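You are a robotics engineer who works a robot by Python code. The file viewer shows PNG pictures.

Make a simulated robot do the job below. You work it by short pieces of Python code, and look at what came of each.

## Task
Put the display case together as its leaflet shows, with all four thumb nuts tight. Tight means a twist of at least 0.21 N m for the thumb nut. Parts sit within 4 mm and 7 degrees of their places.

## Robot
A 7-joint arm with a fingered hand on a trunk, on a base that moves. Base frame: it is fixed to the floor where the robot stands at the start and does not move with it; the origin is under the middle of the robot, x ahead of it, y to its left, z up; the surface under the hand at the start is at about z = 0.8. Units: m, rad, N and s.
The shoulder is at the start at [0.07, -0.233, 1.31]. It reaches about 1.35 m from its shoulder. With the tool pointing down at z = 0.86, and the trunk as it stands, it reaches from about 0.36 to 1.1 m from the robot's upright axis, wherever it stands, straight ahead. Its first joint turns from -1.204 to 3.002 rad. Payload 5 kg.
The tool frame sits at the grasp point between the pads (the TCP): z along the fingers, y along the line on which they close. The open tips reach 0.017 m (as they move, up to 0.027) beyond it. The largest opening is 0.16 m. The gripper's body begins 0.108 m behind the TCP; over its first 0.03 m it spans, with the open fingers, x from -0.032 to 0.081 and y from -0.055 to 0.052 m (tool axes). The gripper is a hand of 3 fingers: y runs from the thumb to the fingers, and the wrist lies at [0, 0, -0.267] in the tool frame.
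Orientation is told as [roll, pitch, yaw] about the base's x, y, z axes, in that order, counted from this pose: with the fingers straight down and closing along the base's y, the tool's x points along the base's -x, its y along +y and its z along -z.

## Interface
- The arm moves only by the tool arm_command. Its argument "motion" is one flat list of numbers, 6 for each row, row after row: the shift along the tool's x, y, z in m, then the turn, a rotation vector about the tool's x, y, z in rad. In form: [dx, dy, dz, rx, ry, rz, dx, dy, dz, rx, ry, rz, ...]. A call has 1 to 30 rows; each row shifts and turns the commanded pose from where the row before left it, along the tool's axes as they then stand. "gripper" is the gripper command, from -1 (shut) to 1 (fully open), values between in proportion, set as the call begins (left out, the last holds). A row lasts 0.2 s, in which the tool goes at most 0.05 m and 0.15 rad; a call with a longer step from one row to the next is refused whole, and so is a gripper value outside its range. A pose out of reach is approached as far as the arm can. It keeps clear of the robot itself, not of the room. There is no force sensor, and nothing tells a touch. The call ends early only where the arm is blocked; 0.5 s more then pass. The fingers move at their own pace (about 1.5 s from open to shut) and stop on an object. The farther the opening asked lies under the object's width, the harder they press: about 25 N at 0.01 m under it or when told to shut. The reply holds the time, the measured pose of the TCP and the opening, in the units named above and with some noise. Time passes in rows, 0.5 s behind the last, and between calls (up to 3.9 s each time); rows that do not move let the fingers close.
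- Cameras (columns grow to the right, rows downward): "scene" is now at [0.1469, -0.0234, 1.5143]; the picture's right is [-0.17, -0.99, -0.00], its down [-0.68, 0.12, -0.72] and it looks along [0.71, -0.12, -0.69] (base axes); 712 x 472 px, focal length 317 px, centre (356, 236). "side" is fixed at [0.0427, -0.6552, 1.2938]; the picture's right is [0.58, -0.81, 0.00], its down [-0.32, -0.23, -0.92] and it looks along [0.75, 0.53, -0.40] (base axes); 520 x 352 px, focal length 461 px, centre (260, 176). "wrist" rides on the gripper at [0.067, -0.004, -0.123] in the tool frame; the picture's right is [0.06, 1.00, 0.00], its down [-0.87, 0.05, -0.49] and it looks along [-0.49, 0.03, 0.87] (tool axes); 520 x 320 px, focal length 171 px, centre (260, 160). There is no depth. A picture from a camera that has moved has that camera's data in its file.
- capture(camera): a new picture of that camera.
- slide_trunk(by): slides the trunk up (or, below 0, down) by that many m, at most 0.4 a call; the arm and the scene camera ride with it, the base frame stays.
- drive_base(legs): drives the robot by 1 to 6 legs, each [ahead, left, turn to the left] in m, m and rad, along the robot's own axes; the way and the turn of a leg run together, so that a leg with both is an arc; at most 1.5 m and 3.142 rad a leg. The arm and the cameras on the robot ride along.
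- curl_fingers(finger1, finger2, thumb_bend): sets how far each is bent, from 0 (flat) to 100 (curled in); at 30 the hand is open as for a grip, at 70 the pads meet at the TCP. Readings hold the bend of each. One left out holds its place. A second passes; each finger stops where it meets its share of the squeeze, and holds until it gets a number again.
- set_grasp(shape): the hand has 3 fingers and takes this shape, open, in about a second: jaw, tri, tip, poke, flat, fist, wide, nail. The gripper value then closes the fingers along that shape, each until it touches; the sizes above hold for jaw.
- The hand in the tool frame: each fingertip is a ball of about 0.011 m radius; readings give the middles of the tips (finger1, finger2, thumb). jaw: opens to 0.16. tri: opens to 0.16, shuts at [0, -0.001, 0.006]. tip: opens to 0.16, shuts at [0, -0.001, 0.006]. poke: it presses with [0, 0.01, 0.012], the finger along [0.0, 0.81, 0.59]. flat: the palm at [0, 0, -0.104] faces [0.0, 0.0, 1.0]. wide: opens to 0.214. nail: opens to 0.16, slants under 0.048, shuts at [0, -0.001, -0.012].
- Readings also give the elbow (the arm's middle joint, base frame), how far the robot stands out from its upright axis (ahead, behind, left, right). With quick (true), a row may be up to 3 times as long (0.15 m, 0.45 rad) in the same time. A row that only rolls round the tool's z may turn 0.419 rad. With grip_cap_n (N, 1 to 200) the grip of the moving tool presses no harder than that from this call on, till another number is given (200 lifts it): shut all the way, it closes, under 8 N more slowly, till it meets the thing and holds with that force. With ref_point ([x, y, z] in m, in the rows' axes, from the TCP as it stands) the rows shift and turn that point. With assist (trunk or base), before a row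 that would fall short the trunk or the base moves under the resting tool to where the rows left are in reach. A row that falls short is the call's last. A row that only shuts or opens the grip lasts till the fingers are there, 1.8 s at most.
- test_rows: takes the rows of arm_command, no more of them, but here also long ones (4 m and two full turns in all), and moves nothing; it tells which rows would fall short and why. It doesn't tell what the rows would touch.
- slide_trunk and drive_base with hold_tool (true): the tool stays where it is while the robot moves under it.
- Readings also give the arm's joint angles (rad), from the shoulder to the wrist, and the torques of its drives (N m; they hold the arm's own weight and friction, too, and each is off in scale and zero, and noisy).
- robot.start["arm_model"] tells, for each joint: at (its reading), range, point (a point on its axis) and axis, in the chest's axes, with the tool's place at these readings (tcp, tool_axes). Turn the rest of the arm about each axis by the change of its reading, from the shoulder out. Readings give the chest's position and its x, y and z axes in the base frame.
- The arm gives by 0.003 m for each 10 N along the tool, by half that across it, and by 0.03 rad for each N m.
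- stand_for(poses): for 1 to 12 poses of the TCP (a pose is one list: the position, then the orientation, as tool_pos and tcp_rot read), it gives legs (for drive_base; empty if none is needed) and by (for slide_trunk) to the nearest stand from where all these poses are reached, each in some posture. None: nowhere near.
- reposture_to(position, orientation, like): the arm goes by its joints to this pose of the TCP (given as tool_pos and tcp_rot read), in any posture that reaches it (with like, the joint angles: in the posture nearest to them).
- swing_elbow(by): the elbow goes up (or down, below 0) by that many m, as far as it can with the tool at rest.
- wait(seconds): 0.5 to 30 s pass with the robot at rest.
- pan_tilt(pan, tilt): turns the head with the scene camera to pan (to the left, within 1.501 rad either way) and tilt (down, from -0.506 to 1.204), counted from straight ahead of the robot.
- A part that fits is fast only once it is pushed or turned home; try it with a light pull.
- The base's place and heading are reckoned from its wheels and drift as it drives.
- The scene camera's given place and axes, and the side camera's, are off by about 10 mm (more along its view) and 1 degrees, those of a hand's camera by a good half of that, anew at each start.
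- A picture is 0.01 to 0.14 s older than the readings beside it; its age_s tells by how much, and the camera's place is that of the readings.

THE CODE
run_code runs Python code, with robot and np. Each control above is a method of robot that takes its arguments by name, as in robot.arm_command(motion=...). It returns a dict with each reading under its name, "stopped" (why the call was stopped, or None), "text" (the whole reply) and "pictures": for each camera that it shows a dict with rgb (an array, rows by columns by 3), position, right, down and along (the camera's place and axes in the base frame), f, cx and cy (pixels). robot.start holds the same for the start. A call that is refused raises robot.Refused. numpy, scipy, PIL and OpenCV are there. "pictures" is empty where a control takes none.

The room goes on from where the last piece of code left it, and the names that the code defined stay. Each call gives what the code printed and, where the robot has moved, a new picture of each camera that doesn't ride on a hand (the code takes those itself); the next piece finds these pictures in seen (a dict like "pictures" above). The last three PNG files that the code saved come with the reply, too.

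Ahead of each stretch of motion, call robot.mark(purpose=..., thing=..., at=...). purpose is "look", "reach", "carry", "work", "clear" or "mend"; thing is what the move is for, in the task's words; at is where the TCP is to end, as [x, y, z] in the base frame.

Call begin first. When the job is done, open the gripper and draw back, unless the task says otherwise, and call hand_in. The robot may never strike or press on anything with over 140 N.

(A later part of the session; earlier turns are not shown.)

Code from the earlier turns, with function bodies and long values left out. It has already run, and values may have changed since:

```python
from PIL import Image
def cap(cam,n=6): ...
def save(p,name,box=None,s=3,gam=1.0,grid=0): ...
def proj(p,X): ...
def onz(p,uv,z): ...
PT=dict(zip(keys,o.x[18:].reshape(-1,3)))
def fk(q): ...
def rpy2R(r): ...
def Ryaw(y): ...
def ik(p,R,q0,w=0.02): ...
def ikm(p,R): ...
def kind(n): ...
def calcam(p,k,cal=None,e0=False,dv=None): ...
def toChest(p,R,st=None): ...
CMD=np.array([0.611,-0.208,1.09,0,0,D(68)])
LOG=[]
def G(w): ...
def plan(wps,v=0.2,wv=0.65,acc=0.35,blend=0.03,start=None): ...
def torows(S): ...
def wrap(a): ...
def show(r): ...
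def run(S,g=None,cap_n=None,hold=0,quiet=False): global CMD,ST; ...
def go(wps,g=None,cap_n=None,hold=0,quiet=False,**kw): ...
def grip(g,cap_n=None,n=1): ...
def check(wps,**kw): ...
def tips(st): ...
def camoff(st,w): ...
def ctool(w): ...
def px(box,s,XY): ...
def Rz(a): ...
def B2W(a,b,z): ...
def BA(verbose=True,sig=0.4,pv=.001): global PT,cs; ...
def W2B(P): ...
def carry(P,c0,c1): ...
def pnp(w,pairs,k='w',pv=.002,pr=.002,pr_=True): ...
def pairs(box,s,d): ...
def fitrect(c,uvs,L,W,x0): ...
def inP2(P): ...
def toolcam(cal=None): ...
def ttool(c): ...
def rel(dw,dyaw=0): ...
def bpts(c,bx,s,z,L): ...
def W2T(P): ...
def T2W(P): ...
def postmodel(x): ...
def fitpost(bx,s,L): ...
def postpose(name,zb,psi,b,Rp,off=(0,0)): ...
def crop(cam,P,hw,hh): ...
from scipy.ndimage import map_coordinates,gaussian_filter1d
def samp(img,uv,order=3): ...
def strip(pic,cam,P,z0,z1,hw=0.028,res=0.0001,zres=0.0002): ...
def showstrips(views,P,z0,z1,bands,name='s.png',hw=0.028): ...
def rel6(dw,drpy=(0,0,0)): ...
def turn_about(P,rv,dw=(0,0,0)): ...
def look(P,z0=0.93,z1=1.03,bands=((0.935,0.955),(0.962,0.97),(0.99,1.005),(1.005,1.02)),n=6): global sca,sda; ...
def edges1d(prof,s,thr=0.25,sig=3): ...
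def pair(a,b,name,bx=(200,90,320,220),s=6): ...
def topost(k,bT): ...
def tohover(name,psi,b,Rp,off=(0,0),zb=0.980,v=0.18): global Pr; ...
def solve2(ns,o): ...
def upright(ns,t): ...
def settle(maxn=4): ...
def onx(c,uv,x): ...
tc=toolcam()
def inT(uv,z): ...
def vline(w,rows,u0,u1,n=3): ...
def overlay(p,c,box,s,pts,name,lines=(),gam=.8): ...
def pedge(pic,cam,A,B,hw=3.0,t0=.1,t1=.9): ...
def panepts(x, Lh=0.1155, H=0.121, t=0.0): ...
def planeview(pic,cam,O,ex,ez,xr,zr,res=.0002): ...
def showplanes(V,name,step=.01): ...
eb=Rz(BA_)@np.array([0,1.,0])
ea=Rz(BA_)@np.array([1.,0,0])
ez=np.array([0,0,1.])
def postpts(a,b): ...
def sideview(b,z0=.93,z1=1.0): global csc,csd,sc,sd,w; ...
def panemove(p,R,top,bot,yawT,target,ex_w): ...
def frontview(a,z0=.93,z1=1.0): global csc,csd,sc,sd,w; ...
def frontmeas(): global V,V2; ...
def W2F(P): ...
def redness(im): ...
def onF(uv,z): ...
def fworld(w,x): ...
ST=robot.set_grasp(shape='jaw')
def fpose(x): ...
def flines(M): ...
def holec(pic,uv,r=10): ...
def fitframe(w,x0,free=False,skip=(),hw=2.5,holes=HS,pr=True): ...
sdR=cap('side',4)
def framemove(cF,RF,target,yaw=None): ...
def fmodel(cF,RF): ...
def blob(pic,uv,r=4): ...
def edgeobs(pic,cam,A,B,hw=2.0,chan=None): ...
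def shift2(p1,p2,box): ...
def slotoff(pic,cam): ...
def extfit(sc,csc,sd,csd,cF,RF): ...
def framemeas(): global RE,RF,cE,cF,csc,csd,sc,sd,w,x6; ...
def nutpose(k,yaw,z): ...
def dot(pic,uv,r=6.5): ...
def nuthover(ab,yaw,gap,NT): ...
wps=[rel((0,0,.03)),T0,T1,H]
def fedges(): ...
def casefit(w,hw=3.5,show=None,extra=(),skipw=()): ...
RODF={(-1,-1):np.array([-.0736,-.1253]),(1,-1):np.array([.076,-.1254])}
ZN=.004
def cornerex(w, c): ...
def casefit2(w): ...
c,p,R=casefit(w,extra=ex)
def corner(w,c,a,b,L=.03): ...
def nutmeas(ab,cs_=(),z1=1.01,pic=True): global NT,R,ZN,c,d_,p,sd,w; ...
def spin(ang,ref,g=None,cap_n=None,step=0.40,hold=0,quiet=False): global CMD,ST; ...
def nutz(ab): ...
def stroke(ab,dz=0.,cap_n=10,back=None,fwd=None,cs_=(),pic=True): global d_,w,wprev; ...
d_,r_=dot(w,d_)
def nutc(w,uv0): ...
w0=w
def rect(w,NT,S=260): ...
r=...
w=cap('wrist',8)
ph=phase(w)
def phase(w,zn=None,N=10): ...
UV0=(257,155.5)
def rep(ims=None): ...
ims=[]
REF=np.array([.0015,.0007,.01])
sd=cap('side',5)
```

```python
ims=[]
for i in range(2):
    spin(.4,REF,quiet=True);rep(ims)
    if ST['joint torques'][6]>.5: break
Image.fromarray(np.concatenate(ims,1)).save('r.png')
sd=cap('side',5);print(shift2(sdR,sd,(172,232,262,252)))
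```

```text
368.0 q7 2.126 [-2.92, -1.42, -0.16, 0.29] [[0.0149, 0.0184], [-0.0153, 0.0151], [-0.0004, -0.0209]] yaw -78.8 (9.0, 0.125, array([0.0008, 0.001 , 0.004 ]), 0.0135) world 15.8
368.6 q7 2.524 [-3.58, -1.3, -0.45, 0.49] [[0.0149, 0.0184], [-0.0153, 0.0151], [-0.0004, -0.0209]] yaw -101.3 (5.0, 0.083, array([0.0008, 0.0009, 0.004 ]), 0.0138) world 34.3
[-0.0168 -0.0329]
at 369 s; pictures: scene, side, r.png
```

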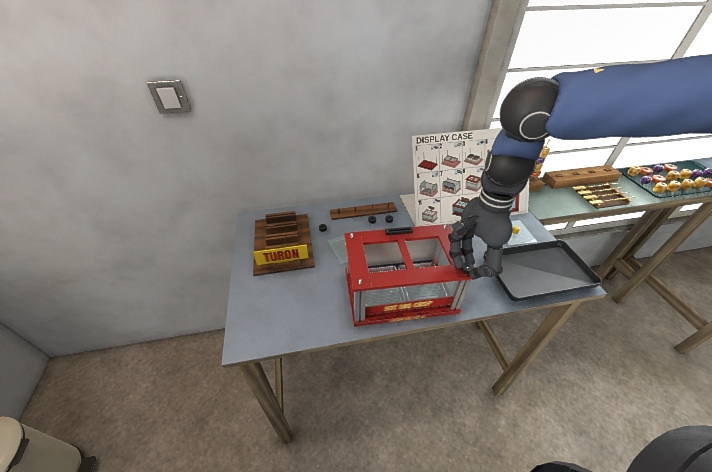

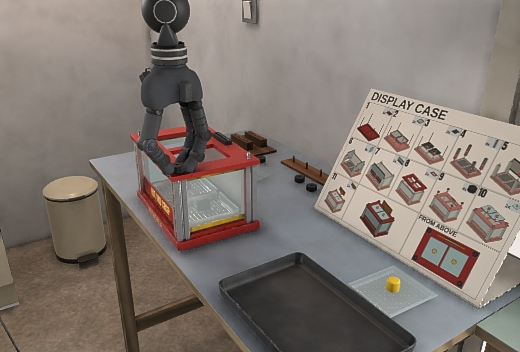

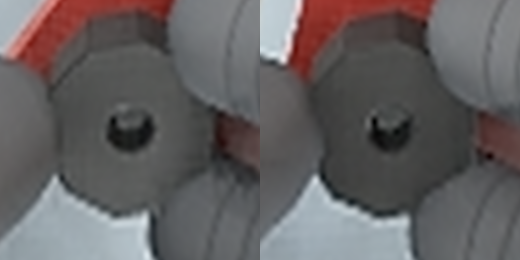

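```python
L=[(r['t'],r['joint angles'][6],r['joint torques'][6],r['gripper_width'],r['tcp_rot'][0],r['tcp_rot'][1]) for c,r in LOG if 'joint angles' in r]
L=np.array(L);dq=np.r_[0,np.diff(L[:,1])]
v=(np.abs(L[:,4])<.07)&(np.abs(L[:,5])<.07)&(L[:,0]<362)
for nm,m in(('CW',dq>.1),('CCW',dq<-.1),('still',np.abs(dq)<=.1)):
    x=L[v&m,2];print(nm,len(x),x.mean().round(3),x.std().round(3),x.min(),x.max())
print(np.c_[L[-32:,:4],dq[-32:]].round(3))
```

```text
CW 20 -0.048 0.093 -0.32 0.11
CCW 18 0.016 0.038 -0.05 0.09
still 123 -0.027 0.064 -0.18 0.12
[[301.6    -1.639  -0.14    0.148   0.012]
 [302.9    -1.632   0.09    0.148   0.007]
 [303.9    -1.634  -0.06    0.148  -0.002]
 [305.     -1.635  -0.01    0.16   -0.001]
 [306.3    -1.635  -0.11    0.16    0.   ]
 [309.3    -2.168   0.04    0.034  -0.533]
 [310.2    -2.162  -0.05    0.034   0.006]
 [312.     -2.162   0.04    0.018   0.   ]
 [316.2    -2.712   0.01    0.017  -0.55 ]
 [317.4    -2.721  -0.18    0.017  -0.009]
 [317.9    -2.716   0.08    0.017   0.005]
 [318.6    -2.719  -0.04    0.017  -0.003]
 [319.5    -2.717   0.07    0.017   0.002]
 [320.     -2.717  -0.08    0.017   0.   ]
 [323.6     2.674  -0.01    0.016   5.391]
 [328.5    -2.77    0.09    0.03   -5.444]
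 [333.2     2.728  -0.32    0.016   5.498]
 [337.9    -2.749   0.07    0.03   -5.477]
 [342.5     2.698   0.08    0.017   5.447]
 [347.2    -2.747   0.05    0.032  -5.445]
 [351.8     2.705  -0.02    0.017   5.452]
 [356.5    -2.754   0.03    0.031  -5.459]
 [359.     -0.754  -0.13    0.018   2.   ]
 [359.6    -0.75    0.09    0.018   0.004]
 [360.6     0.349  -0.15    0.018   1.099]
 [361.5     1.438   0.11    0.018   1.089]
 [362.6     2.536   0.13    0.018   1.098]
 [365.      0.93    0.03    0.031  -1.606]
 [366.6     1.328   0.19    0.018   0.398]
 [367.3     1.724   0.21    0.018   0.396]
 [368.      2.126   0.29    0.018   0.402]
 [368.6     2.524   0.49    0.018   0.398]]
at 369 s; pictures: none, as the robot has not moved
```

```python
for k,v in PT.items(): print(k,np.round(v,4),np.round(W2T(v),4))
sc=cap('scene',6);save(sc,'sc.png',(240,170,440,290),6,.8,20)
sd=cap('side',6);save(sd,'sd.png',(220,90,400,230),6,.8,20)
```

```text
rFRt [ 0.5748 -0.0876  0.9726] [0.5659 0.1331 0.9726]
rFRb [ 0.5753 -0.0881  0.8211] [0.5666 0.1328 0.8211]
rBRt [ 0.7093 -0.1518  0.9718] [0.7147 0.1237 0.9718]
rBRb [ 0.7109 -0.1513  0.821 ] [0.716  0.1248 0.821 ]
rFLt [0.6816 0.1378 0.9726] [0.5811 0.3821 0.9726]
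rFLb [0.6816 0.1375 0.8217] [0.5811 0.3818 0.8217]
rBLt [0.8163 0.0737 0.9712] [0.7299 0.3729 0.9712]
rBLb [0.8155 0.0725 0.8233] [0.7296 0.3714 0.8233]
hFL [0.7911 0.4203 0.8096] [0.5773 0.685  0.8096]
hFR [0.699  0.1881 0.8098] [0.5784 0.4352 0.8098]
hBL [0.93   0.3648 0.81  ] [0.7268 0.6853 0.81  ]
hBR [0.8386 0.1331 0.8093] [0.7285 0.4363 0.8093]
fFL [0.7812 0.4403 0.8097] [0.5606 0.6999 0.8097]
fFR [0.6773 0.1782 0.8087] [0.562  0.418  0.8087]
fBL [0.9508 0.3733 0.8101] [0.743  0.701  0.8101]
fBR [0.8476 0.112  0.8085] [0.7447 0.4201 0.8085]
bFR [ 0.554  -0.096   0.8199] [0.5498 0.1176 0.8199]
bBR [ 0.7183 -0.173   0.8199] [0.731  0.1074 0.8199]
bFL [0.6734 0.1585 0.8197] [0.5657 0.3983 0.8197]
bBL [0.8386 0.0817 0.8193] [0.7476 0.3886 0.8193]
n1 [1.0373 0.0459 0.8154] [0.9453 0.4295 0.8154]
n2 [ 1.0206 -0.0222  0.8156] [0.9553 0.3601 0.8156]
n3 [ 0.9804 -0.1173  0.8152] [0.9534 0.2568 0.8152]
n4 [ 0.9508 -0.1689  0.8155] [0.9451 0.198  0.8155]
kL [0.9148 0.0207 0.8269] [0.8411 0.3605 0.8269]
tFL [0.7608 0.4681 0.8006] [0.5313 0.7181 0.8006]
fpL [1.0483 0.3111 0.9271] [0.8566 0.6796 0.9271]
fpR [0.9631 0.0954 0.9253] [0.858  0.4477 0.9253]
s1L [1.0766 0.2454 0.9274] [0.9074 0.6292 0.9274]
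s1R [1.0297 0.1216 0.927 ] [0.91   0.4969 0.927 ]
s2L [1.1264 0.2257 0.9274] [0.9609 0.6295 0.9274]
s2R [1.0776 0.1028 0.927 ] [0.9615 0.4973 0.927 ]
bpL [1.1925 0.2514 0.9283] [1.0126 0.678  0.9283]
bpR [1.1058 0.0369 0.9292] [1.0122 0.4467 0.9292]
sgL [0.9856 0.2922 0.88  ] [0.8054 0.6387 0.88  ]
sgR [0.93   0.1521 0.8849] [0.8062 0.488  0.8849]
p1 [ 1.0755 -0.0383  0.9372] [1.0121 0.3656 0.9372]
p2 [ 1.0549 -0.0954  0.9365] [1.0144 0.3049 0.9365]
p3 [ 1.0324 -0.1505  0.9366] [1.0141 0.2454 0.9366]
kR [ 0.6727 -0.4811  0.8266] [ 0.8036 -0.1955  0.8266]
lRBL [ 0.7425 -0.4592  0.8072] [ 0.8602 -0.1492  0.8072]
lRBR [ 0.7009 -0.5487  0.8079] [ 0.8549 -0.2477  0.8079]
h2 [ 0.7437 -0.3301  0.828 ] [ 0.8132 -0.0289  0.828 ]
h1 [ 0.79   -0.2312  0.8279] [0.8192 0.0802 0.8279]
LkL [ 0.7739 -0.5169  0.8439] [ 0.9109 -0.1909  0.8439]
LkR [ 0.7588 -0.5549  0.8439] [ 0.911  -0.2318  0.8439]
LnFL [ 0.7707 -0.4868  0.8202] [ 0.8967 -0.1642  0.8202]
LnBL [ 0.7988 -0.4973  0.8682] [ 0.9266 -0.1634  0.8682]
LnBR [ 0.7598 -0.5838  0.8717] [ 0.9228 -0.2583  0.8717]
LnFR [ 0.7339 -0.5727  0.8218] [ 0.8945 -0.2576  0.8218]
p4 [ 1.01   -0.2061  0.9366] [1.014  0.1855 0.9366]
p1BR [ 0.6442 -0.277   0.8203] [ 0.701  -0.0168  0.8203]
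p1FR [ 0.5313 -0.2315  0.8203] [ 0.5793 -0.0167  0.8203]
p1FL [ 0.5706 -0.1352  0.8216] [0.5798 0.0874 0.8216]
p1BL [ 0.6816 -0.1812  0.8221] [0.7    0.0861 0.8221]
bBR0 [ 0.7185 -0.1729  0.8031] [0.7311 0.1076 0.8031]
bFR0 [ 0.5547 -0.0952  0.8021] [0.5502 0.1186 0.8021]
cRBo [ 0.6932 -0.1558  0.8279] [0.7013 0.114  0.8279]
cRFo [ 0.5829 -0.1031  0.8277] [0.5793 0.1218 0.8277]
cRBi [ 0.7022 -0.1359  0.8283] [0.7022 0.1358 0.8283]
cRFi [ 0.5929 -0.084   0.8283] [0.5815 0.1432 0.8283]
p2FR [ 0.8069 -0.1592  0.8209] [0.8081 0.1532 0.8209]
p2FL [ 0.8517 -0.0471  0.8201] [0.8078 0.2739 0.8201]
p2BL [ 0.9466 -0.086   0.8218] [0.9103 0.2732 0.8218]
p2BR [ 0.9022 -0.1979  0.8202] [0.9109 0.1529 0.8202]
LfL [ 0.8712 -0.2215  0.8024] [0.8909 0.1194 0.8024]
LfLt [ 1.0099 -0.2786  1.0637] [1.041  0.1181 1.0637]
k1FL [ 0.7587 -0.1681  0.807 ] [0.7667 0.127  0.807 ]
k1FR [ 0.7231 -0.2535  0.8068] [0.7654 0.0345 0.8068]
k1BR [ 0.8197 -0.293   0.8118] [0.8698 0.0339 0.8118]
cFLo [0.666  0.1297 0.8262] [0.5696 0.3687 0.8262]
cFLi [0.6859 0.1209 0.8254] [0.5913 0.368  0.8254]
cLFi [0.6904 0.1207 0.8283] [0.5956 0.3695 0.8283]
cLFo [0.6986 0.139  0.8311] [0.5963 0.3896 0.8311]
sw [1.3627 0.325  1.192 ] [1.1431 0.8098 1.192 ]
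at 369 s; pictures: sc.png, sd.png
```

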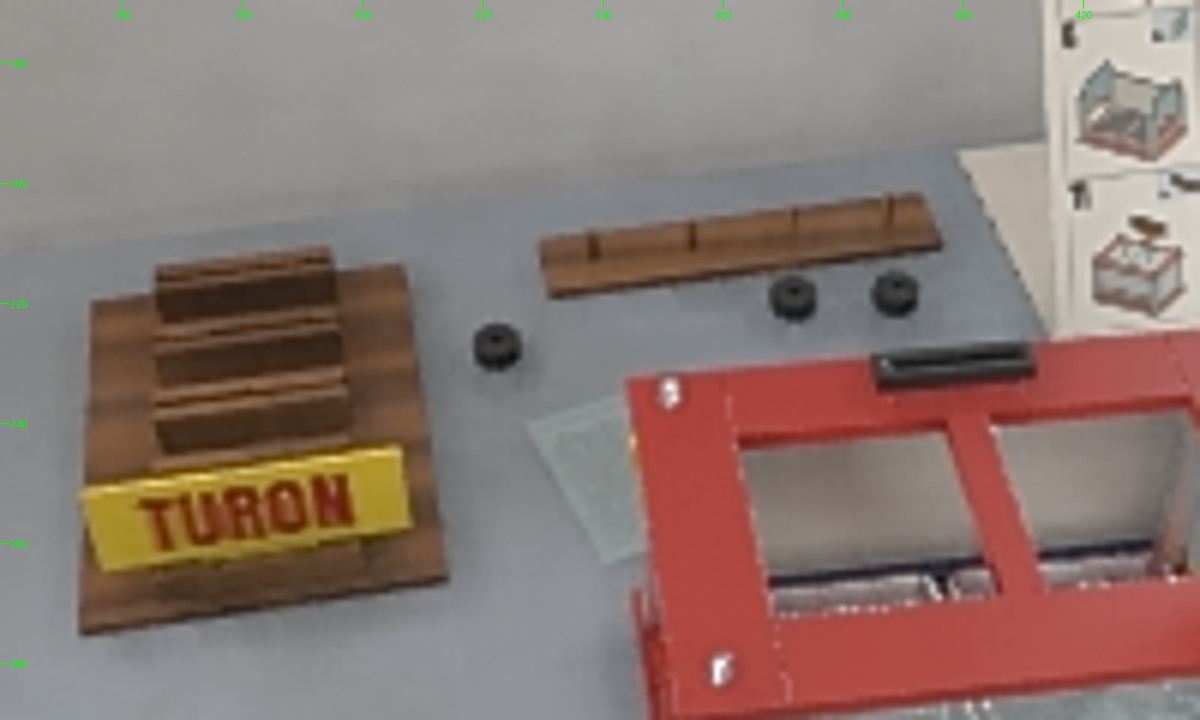

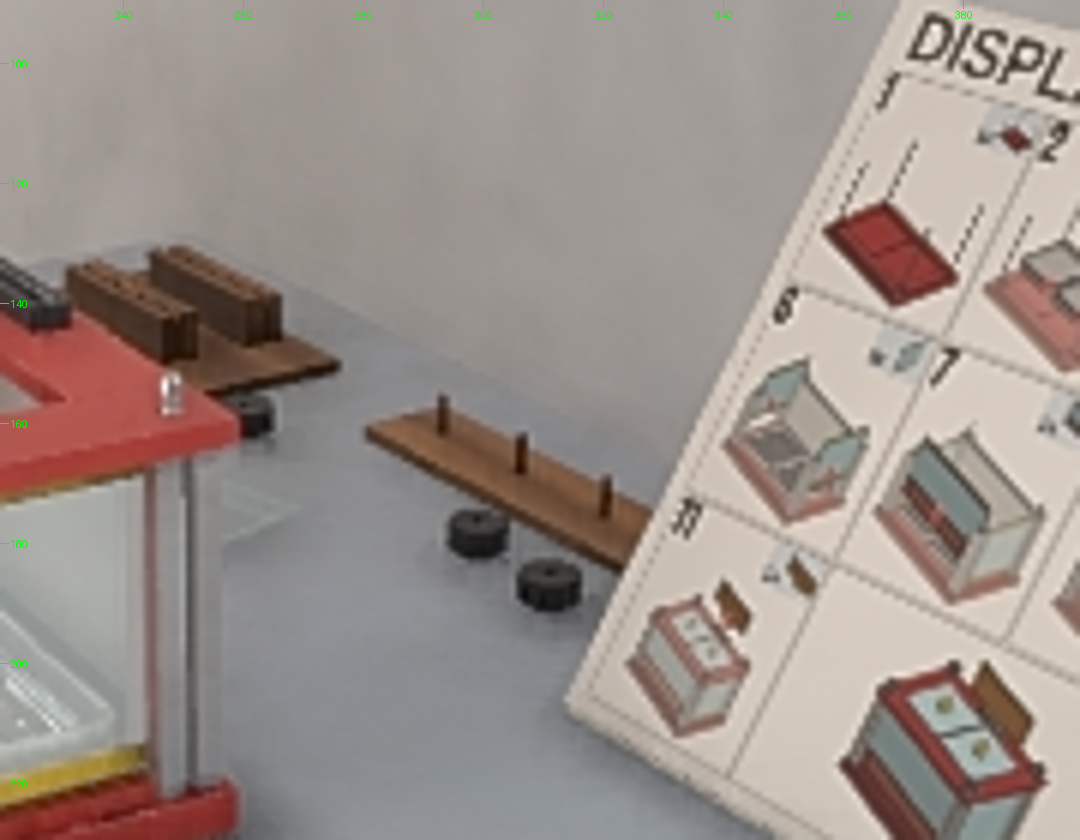

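```python
robot.mark(purpose='clear',thing='front right thumb nut',at=[float(CMD[0]),float(CMD[1]),1.02])
run(np.array([CMD]),g=G(.034),hold=1,quiet=True);ims=[];rep(ims)
Y4=np.radians(30);H=nutpose('n4',Y4,.835)
via=T2W(.87,.19,1.015)
wps=[rel((0,0,.04)),(*via,np.radians(22)),np.r_[H[:2],.91,H[3:]],H]
check(wps)
robot.mark(purpose='reach',thing='second thumb nut',at=[float(x) for x in np.r_[H[:2],.819]])
go(wps,v=[.12,.22,.2,.12],wv=1.1,blend=[.02,.07,.04,0])
w=cap('wrist',5);save(w,'w.png',None,2,.7);Image.fromarray(np.concatenate(ims,1)).save('r.png')
d0=proj(calcam(w,'w'),PT['n4']);d_,r_=dot(w,d0);c=calcam(w,'w');X=onz(c,d_,.8154);p,R=ttool(c);print(d0,d_,r_,X,R.T@(X-p))
```

```text
369.7 q7 2.531 [-2.6, 0.1, 0.0, 0.02] [[0.0147, 0.0282], [-0.0147, 0.0268], [0.0006, -0.0295]] yaw -101.8 (5.0, 0.137, array([0.0019, 0.0018, 0.004 ]), 0.0138) world 34.8
Traceback (most recent call last):
  File "code188", line 4, in <module>
    via=T2W(.87,.19,1.015)
TypeError: T2W() takes 1 positional argument but 3 were given
at 370 s; pictures: scene, side
```

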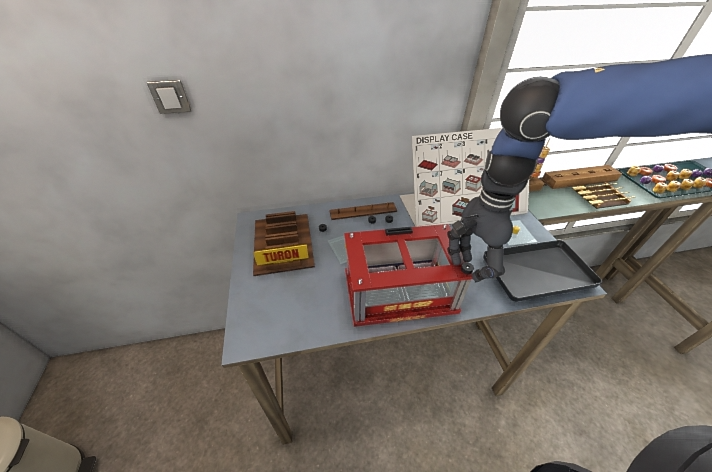

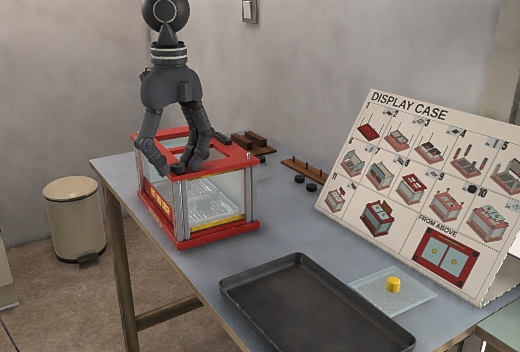

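```python
via=T2W(np.array([.87,.19,1.015]));print(via,CMD,H)
wps=[rel((0,0,.04)),(*via,np.radians(22)),np.r_[H[:2],.91,H[3:]],H]
check(wps)
robot.mark(purpose='reach',thing='second thumb nut',at=[float(x) for x in np.r_[H[:2],.819]])
go(wps,v=[.12,.22,.2,.12],wv=1.1,blend=[.02,.07,.04,0]) if False else None
S=plan(wps,v=[.12,.22,.2,.12],wv=.7,blend=[.02,.07,.04,0]);print(len(S),np.abs(torows(S)[:,3:]).max(),np.linalg.norm(torows(S)[:,:3],axis=1).max())
run(S)
w=cap('wrist',5);save(w,'w.png',None,2,.7)
d0=proj(calcam(w,'w'),PT['n4']);d_,r_=dot(w,d0);c=calcam(w,'w');X=onz(c,d_,.8154);p,R=ttool(c);print(d0,d_,r_,X,R.T@(X-p))
```

```text
[ 0.8781 -0.1482  1.015 ] [ 0.5693 -0.0899  0.9806  0.      0.     -1.7783] [ 0.9506 -0.1711  0.835   0.02    0.      0.5236]
29 rows; every row is in reach
27 0.12591661707130514 0.03941505492443533
t 375.3 pos [ 0.9525 -0.1713  0.8363] rpy [ 1.2  0.1 30.1] err mm [ 1.9 -0.2  1.3] mrad [1. 1. 2.] w 0.0356 stop None
   q [ 1.74  0.48 -2.19  1.23 -1.1   0.33 -0.15] tq [68.93, -1.46, 11.59, -5.0, 0.09, -0.19, 0.04] chest z 1.3088
[257.8394 150.0322] [258.1205 152.1588] 3.5446943626947904 [ 0.9525 -0.1674  0.8154] [-0.0017  0.0024  0.0201]
at 375 s; pictures: scene, side, w.png
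```

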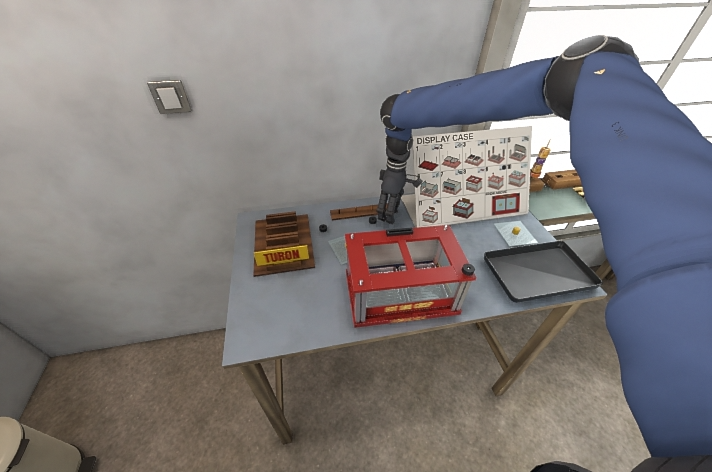

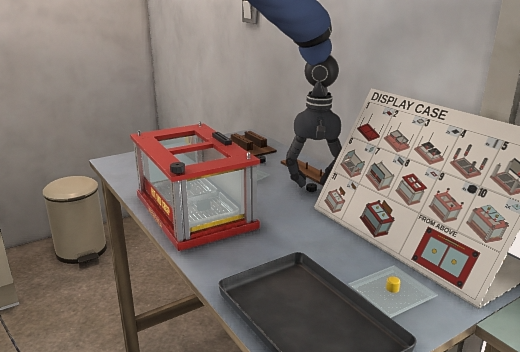

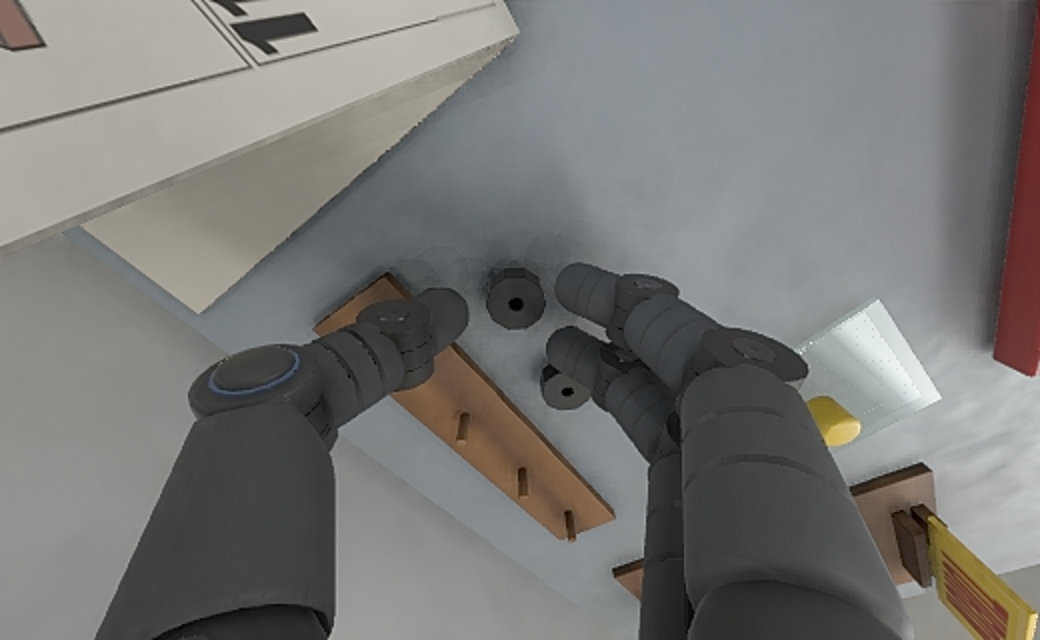

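```python
def pickdown(t):
    R=rpy2R(CMD[3:]);d=R@np.array([t[0]+.0005,t[1]-.0026,t[2]-.0038])
    go([rel6(d)],v=.06,quiet=True)
    w=cap('wrist',4);c=calcam(w,'w');d_,r_=dot(w,(257.5,157));X=onz(c,d_,.8154);p,R=ttool(c);print('nut in tool',(R.T@(X-p)).round(4),'CMD',CMD.round(4),ST['joint torques'])
    run(np.array([CMD]),g=-1,cap_n=10,hold=4)
    w=cap('wrist',5);d_,r_=dot(w,(257.5,157));NT=inT(d_,ZN);print('NT',NT.round(4),r_,ST['fingertips']);save(w,'w.png',(215,115,305,195),8,.55);return NT
NT=pickdown(R.T@(X-p))
```

```text
nut in tool [0.0011 0.0044 0.0032] CMD [ 0.9515 -0.1704  0.8187  0.02    0.      0.5236] [68.38, -1.41, 10.8, -5.11, -0.14, -0.19, 0.07]
t 377.9 pos [ 0.9557 -0.1728  0.8202] rpy [ 1.1  0.1 30.1] err mm [ 4.2 -2.4  1.5] mrad [0. 1. 2.] w 0.0186 stop None
   q [ 1.71  0.47 -2.19  1.21 -1.09  0.32 -0.16] tq [69.5, -1.16, 11.15, -5.25, -0.03, -0.16, -0.13] chest z 1.3088
NT [0.0007 0.0018 0.004 ] 3.973266655685158 [[0.0159, 0.02, 0.0063], [-0.0155, 0.0169, 0.0059], [-0.0002, -0.0211, 0.0043]]
at 378 s; pictures: scene, side, w.png
```

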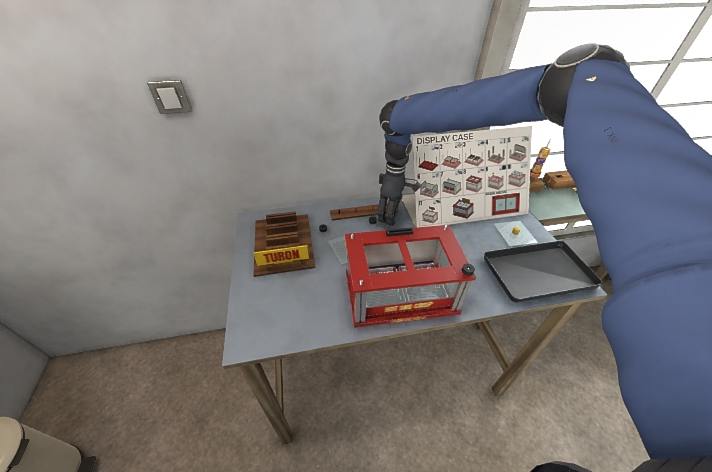

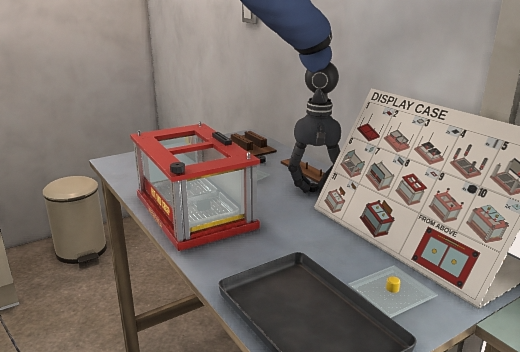

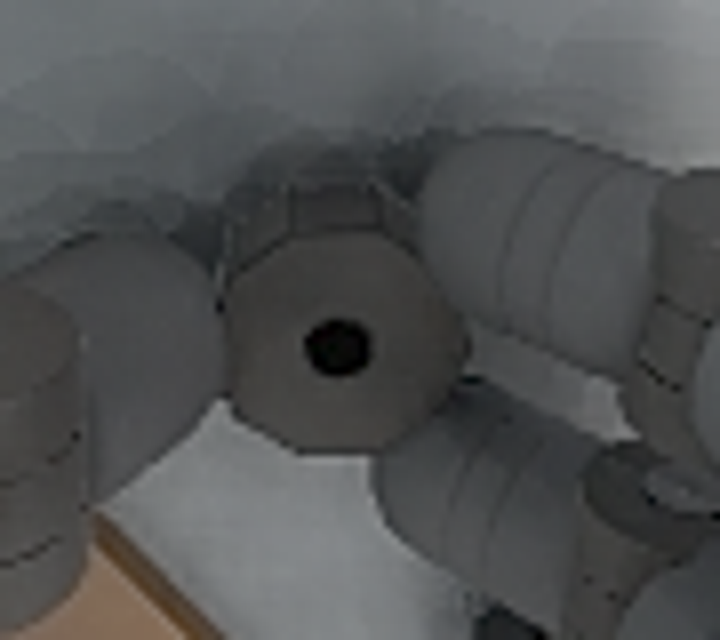

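```python
ab=(1,-1);Hh=nuthover(ab,np.radians(194),.005,NT)-[.002,-.002,0,0,0,0]
via=T2W(np.array([.87,.18,1.02]))
wps=[rel((0,0,.08)),np.r_[via,0,0,np.radians(60)],np.r_[Hh[:2],1.025,0,0,np.radians(188)],Hh]
check(wps)
robot.mark(purpose='carry',thing='second thumb nut',at=[float(x) for x in np.r_[Hh[:2],.982]])
go(wps,v=[.12,.2,.2,.08],wv=.7,blend=[.04,.06,.015,0])
w=cap('wrist',5);save(w,'w2.png',None,2,.7)
off=nutmeas(ab,[(-1,1)]) 
```

```text
31 rows; every row is in reach
t 385.0 pos [ 0.7057 -0.1503  0.9989] rpy [  -0.2    0.2 -165.9] err mm [ 1.  -2.1  1.4] mrad [-4.  3.  2.] w 0.0189 stop None
   q [ 2.18  0.86 -2.33  1.96 -1.18  0.25 -2.78] tq [46.68, -14.07, 13.16, -4.99, 0.01, -0.13, -0.06] chest z 1.3096
casefit n 14 rms 0.09 shift [ 2.6 -3.1  0.2] rot [-1.  -3.8 -2. ] sd [0.7 0.6 0.5] tool [  74.5 -124.2  997.6] real-cmd [ 5.1 -3.1  0.1]
casefit n 13 rms 0.26 shift [ 2.2 -5.6 -0.3] rot [ -1.2 -15.2   4.8] sd [0.3 0.7 0.5] tool [  74.1 -125.5  997.1] real-cmd [ 4.2 -4.1 -0.4]
NT [0.0005 0.0015 0.004 ] r 3.56 nut bottom z 0.9771 offset mm [-0.6 -0.7]
n [ 0.5946 -0.804   0.    ]
at 385 s; pictures: scene, side, w2.png, s.png, w.png
```

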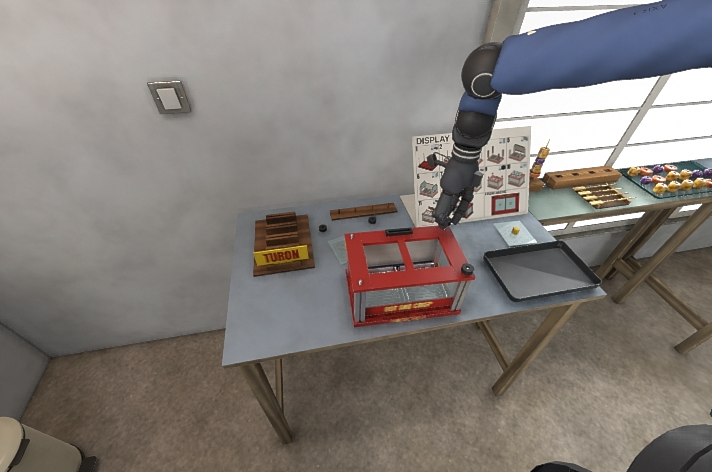

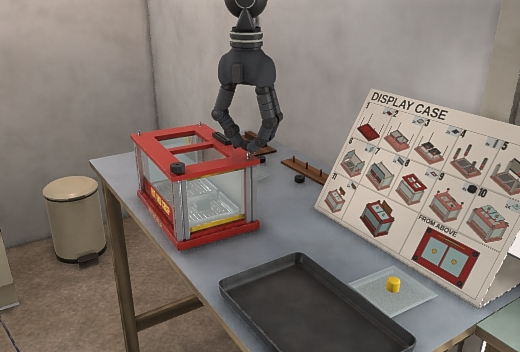

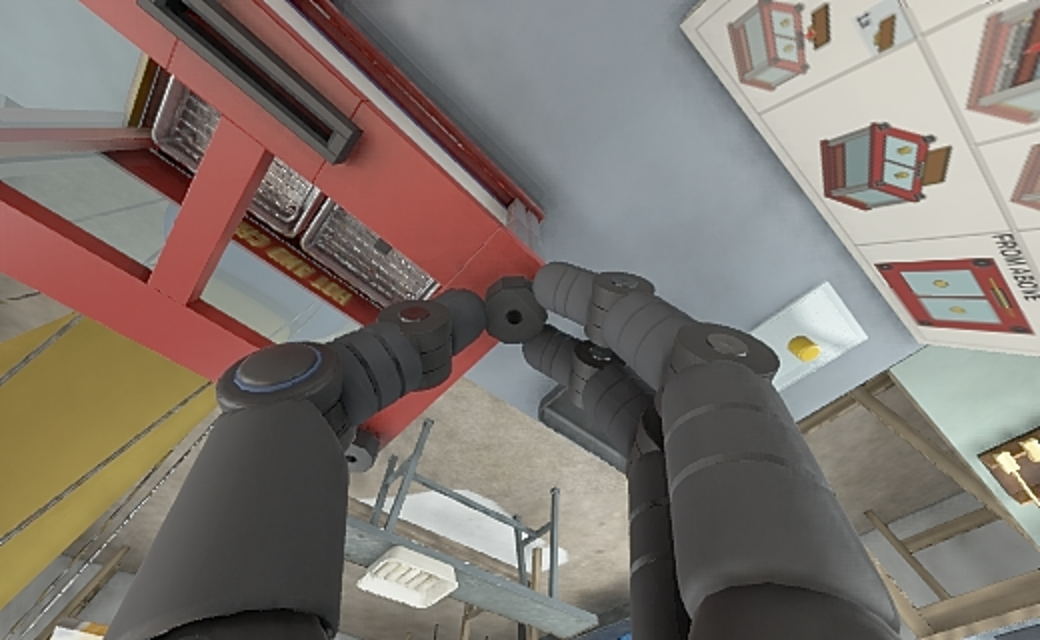

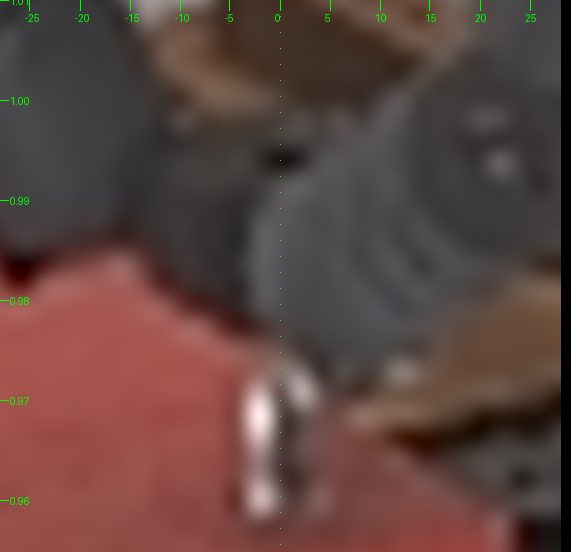

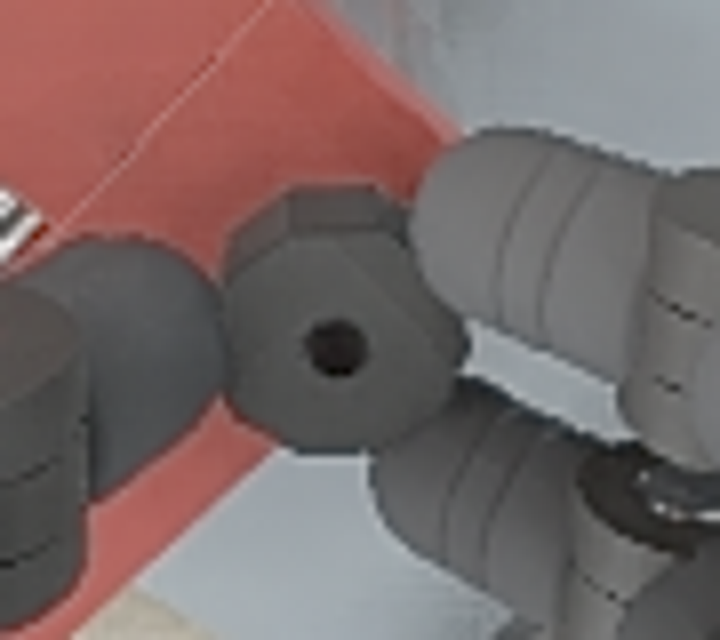

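```python
DONE=[(-1,-1)]
def nutmeas2(ab,far=(),cs=(),pic=True):
    global w,NT,sd
    w=cap('wrist',6);c,p,R=casefit(w);ex=[corner(w,c,*k) for k in cs]
    for k in far:
        X=B2W(*RODF[k],.9763);u=proj(c,X);d_,r_=dot(w,u,3.5);print('far nut',u.round(1),d_.round(1),round(r_,2));ex.append((X,d_))
    if ex: c,p,R=casefit(w,extra=ex)
    d_,r_=dot(w,(257.5,157));NT=inT(d_,ZN);B=W2B(p+R@(NT+[0,0,.016]))
    off=B[:2]-RODF[ab];print('NT',NT.round(4),'r',round(r_,2),'nut bottom z',B[2].round(4),'offset mm',(off*1e3).round(1))
    if pic:
        sd=cap('side',6);sc=cap('scene',6);P=B2W(ab[0]*.0747,ab[1]*.1246,0)
        showstrips([(sc,calcam(sc,'sc')),(sd,calcam(sd,'sd'))],P,.955,1.01,());save(w,'w.png',(215,115,305,195),8,.55)
    return off,B[2]
off,zb=nutmeas2(ab,[(-1,-1)]);save(w,'w2.png',(155,205,205,250),12,.6,10)
```

```text
casefit n 14 rms 0.09 shift [ 2.6 -3.1  0.3] rot [-1.  -3.7 -1.8] sd [0.7 0.6 0.5] tool [  74.5 -124.2  997.6] real-cmd [ 5.1 -3.1  0.1]
far nut [175.5 229. ] [175.5 229.5] 1.97
casefit n 14 rms 0.09 shift [ 2.5 -3.2  0.2] rot [-0.  -4.  -1.9] sd [0.8 0.6 0.5] tool [  74.5 -124.2  997.5] real-cmd [ 5.1 -3.2  0. ]
NT [0.0005 0.0015 0.004 ] r 3.56 nut bottom z 0.9775 offset mm [-0.2  0.5]
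n [-0.8157 -0.5785  0.    ]
n [ 0.5946 -0.804   0.    ]
at 385 s; pictures: s.png, w.png, w2.png
```

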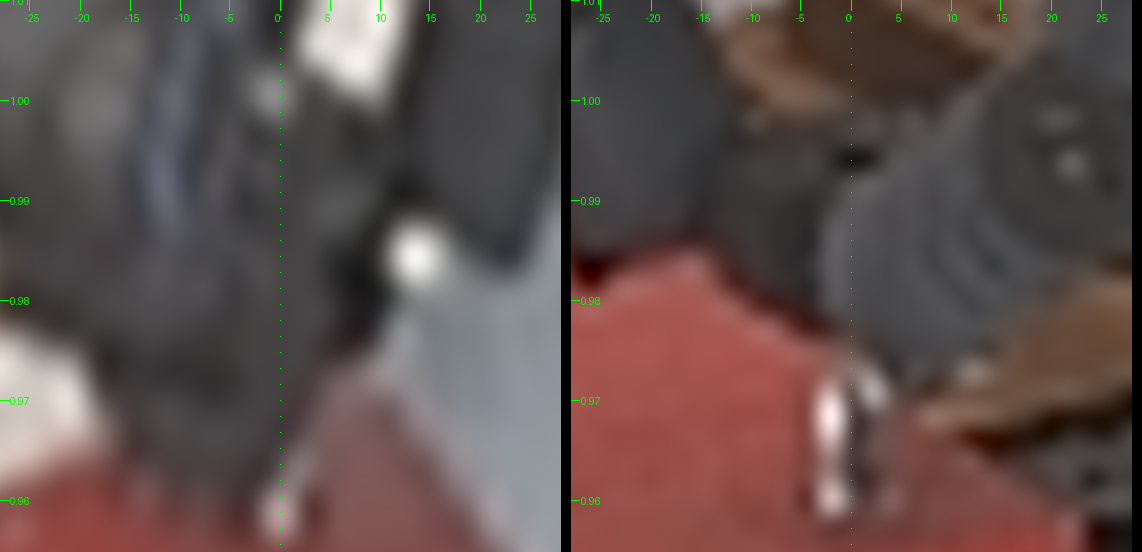

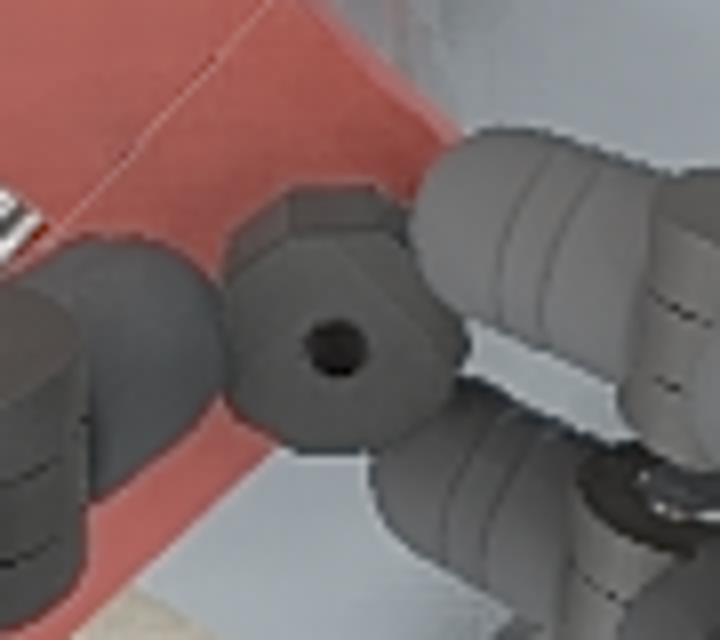

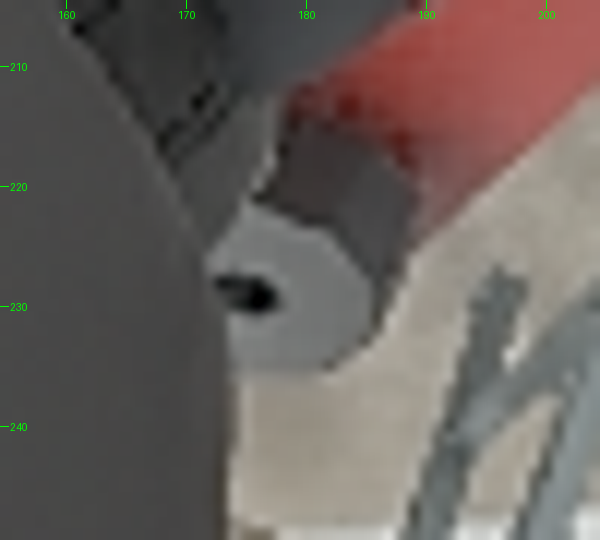

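```python
go([rel(-ea*(off[0]+.0003)-eb*(off[1]+.0003)+ez*(.9735-zb))],v=.03)
off,zb=nutmeas2(ab,[(-1,-1)])
```

```text
t 385.9 pos [ 0.7065 -0.1496  0.9949] rpy [  -0.2    0.1 -165.9] err mm [ 2.2 -0.8  1.4] mrad [-4.  2.  2.] w 0.0189 stop None
   q [ 2.16  0.87 -2.3   1.96 -1.19  0.23 -2.79] tq [48.13, -14.31, 12.57, -3.81, 0.11, -0.28, 0.08] chest z 1.3097
casefit n 11 rms 0.1 shift [ 1.3 -0.4  0.6] rot [-0.1  0.3 -1.1] sd [0.6 0.6 0.5] tool [  73.1 -124.5  993.3] real-cmd [ 4.1 -2.2 -0.2]
far nut [174.3 231.6] [174.7 232.5] 1.64
casefit n 11 rms 0.15 shift [ 1.2 -0.3  0.6] rot [0.  0.4 0.5] sd [0.6 0.6 0.5] tool [  73.  -124.5  993.2] real-cmd [ 4.1 -2.1 -0.2]
NT [0.0005 0.0015 0.004 ] r 3.56 nut bottom z 0.9732 offset mm [-1.6  0.1]
n [-0.8156 -0.5787  0.    ]
n [ 0.5946 -0.804   0.    ]
at 386 s; pictures: scene, side, s.png, w.png
```

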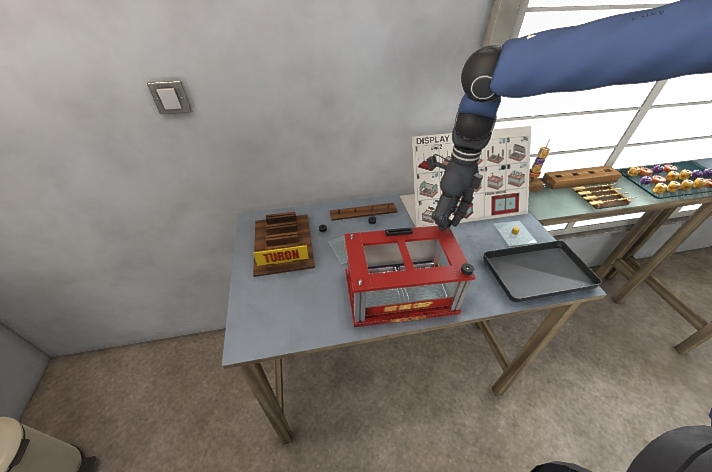

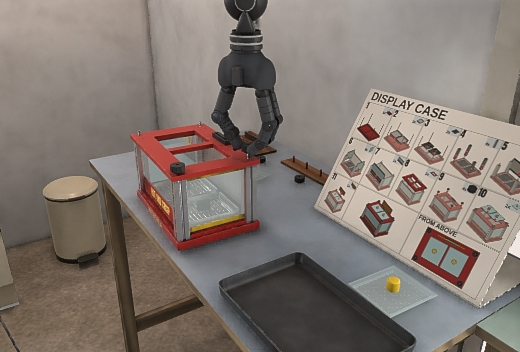

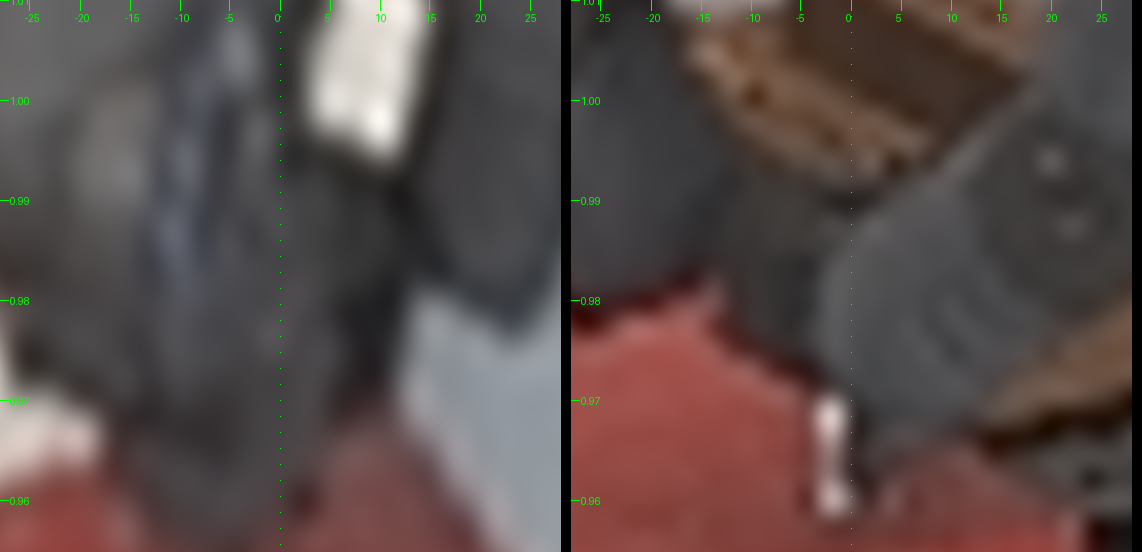

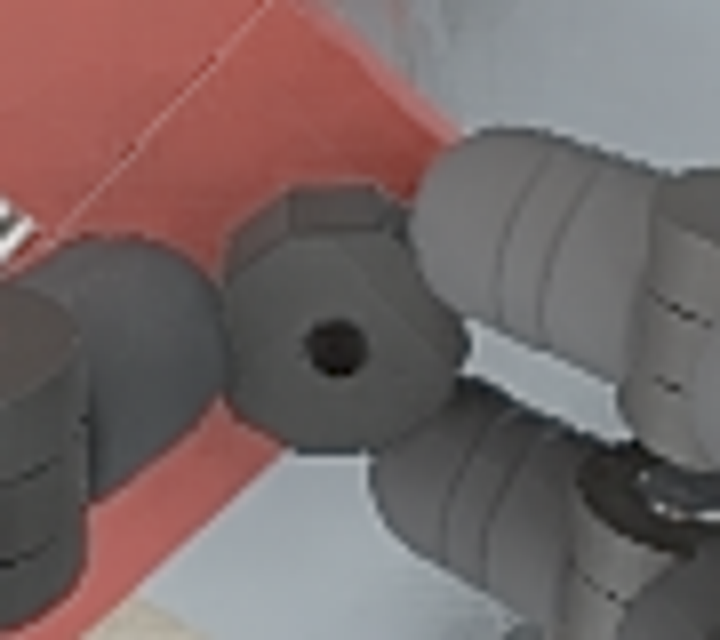

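```python
dl=ea*.0011-eb*.0003
go([rel(dl-ez*.0003),rel(dl-ez*.0055)],v=.015,blend=.0005)
off,zb=nutmeas2(ab,[(-1,-1)],pic=False);save(w,'w.png',(215,115,305,195),8,.55);print(CMD)
```

```text
t 386.8 pos [ 0.7077 -0.1499  0.9884] rpy [  -0.2    0.1 -165.9] err mm [ 2.6 -0.3  0.4] mrad [-4.  2.  2.] w 0.0189 stop None
   q [ 2.15  0.87 -2.3   1.96 -1.18  0.23 -2.79] tq [47.75, -13.36, 12.98, -4.14, 0.31, -0.52, 0.0] chest z 1.3097
casefit n 11 rms 0.1 shift [ 2.3 -1.2  1.8] rot [-0.4  0.2 -0.3] sd [0.6 0.6 0.5] tool [  76.2 -124.7  989. ] real-cmd [ 6.  -2.9  1.1]
code160:7: RuntimeWarning: invalid value encountered in divide
  uv=uv+np.array([(m*X).sum(),(m*Y).sum()])/m.sum()
far nut [171.1 236. ] [nan nan] nan
Traceback (most recent call last):
  File "code194", line 3, in <module>
    off,zb=nutmeas2(ab,[(-1,-1)],pic=False);save(w,'w.png',(215,115,305,195),8,.55);print(CMD)
           ~~~~~~~~^^^^^^^^^^^^^^^^^^^^^^^^
  File "code192", line 7, in nutmeas2
    if ex: c,p,R=casefit(w,extra=ex)
                 ~~~~~~~^^^^^^^^^^^^
  File "code163", line 37, in casefit
    o=least_squares(res,d,x_scale=.001,loss='soft_l1');d=o.x
ValueError: Residuals are not finite in the initial point.
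at 387 s; pictures: scene, side
```

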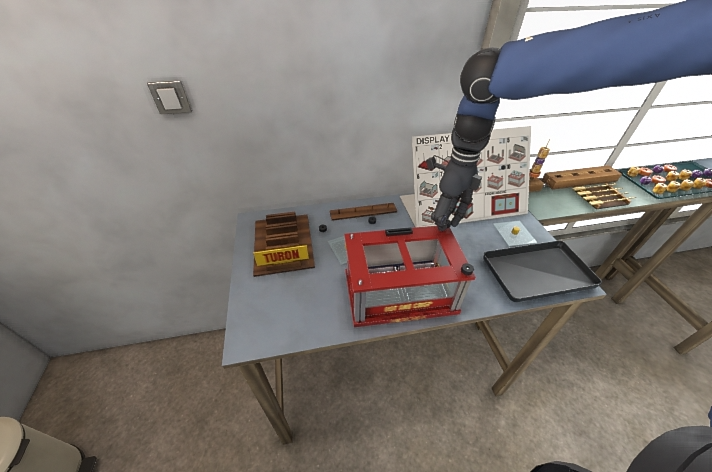

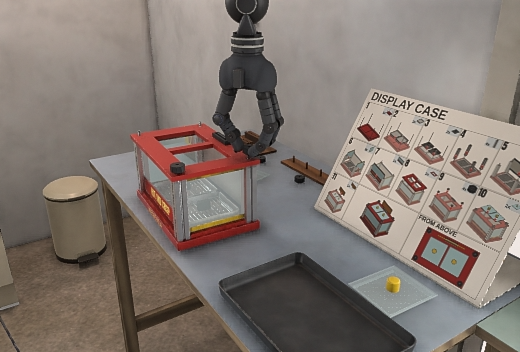

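```python
off,zb=nutmeas2(ab,[],pic=True);print(CMD,ST['fingertips'])
```

```text
casefit n 12 rms 0.13 shift [ 2.3 -1.4  1.6] rot [-1.1 -0.8  0.2] sd [0.6 0.6 0.4] tool [  76.1 -124.8  988.9] real-cmd [ 5.9 -3.   0.9]
NT [0.0004 0.0015 0.004 ] r 3.43 nut bottom z 0.9689 offset mm [ 1.3 -0.2]
n [-0.8155 -0.5787  0.    ]
n [ 0.5946 -0.804   0.    ]
[ 0.7051 -0.1496  0.988   0.      0.      3.3859] [[0.0156, 0.019, 0.0066], [-0.0155, 0.0169, 0.0059], [-0.0002, -0.0211, 0.0043]]
at 387 s; pictures: s.png, w.png
```

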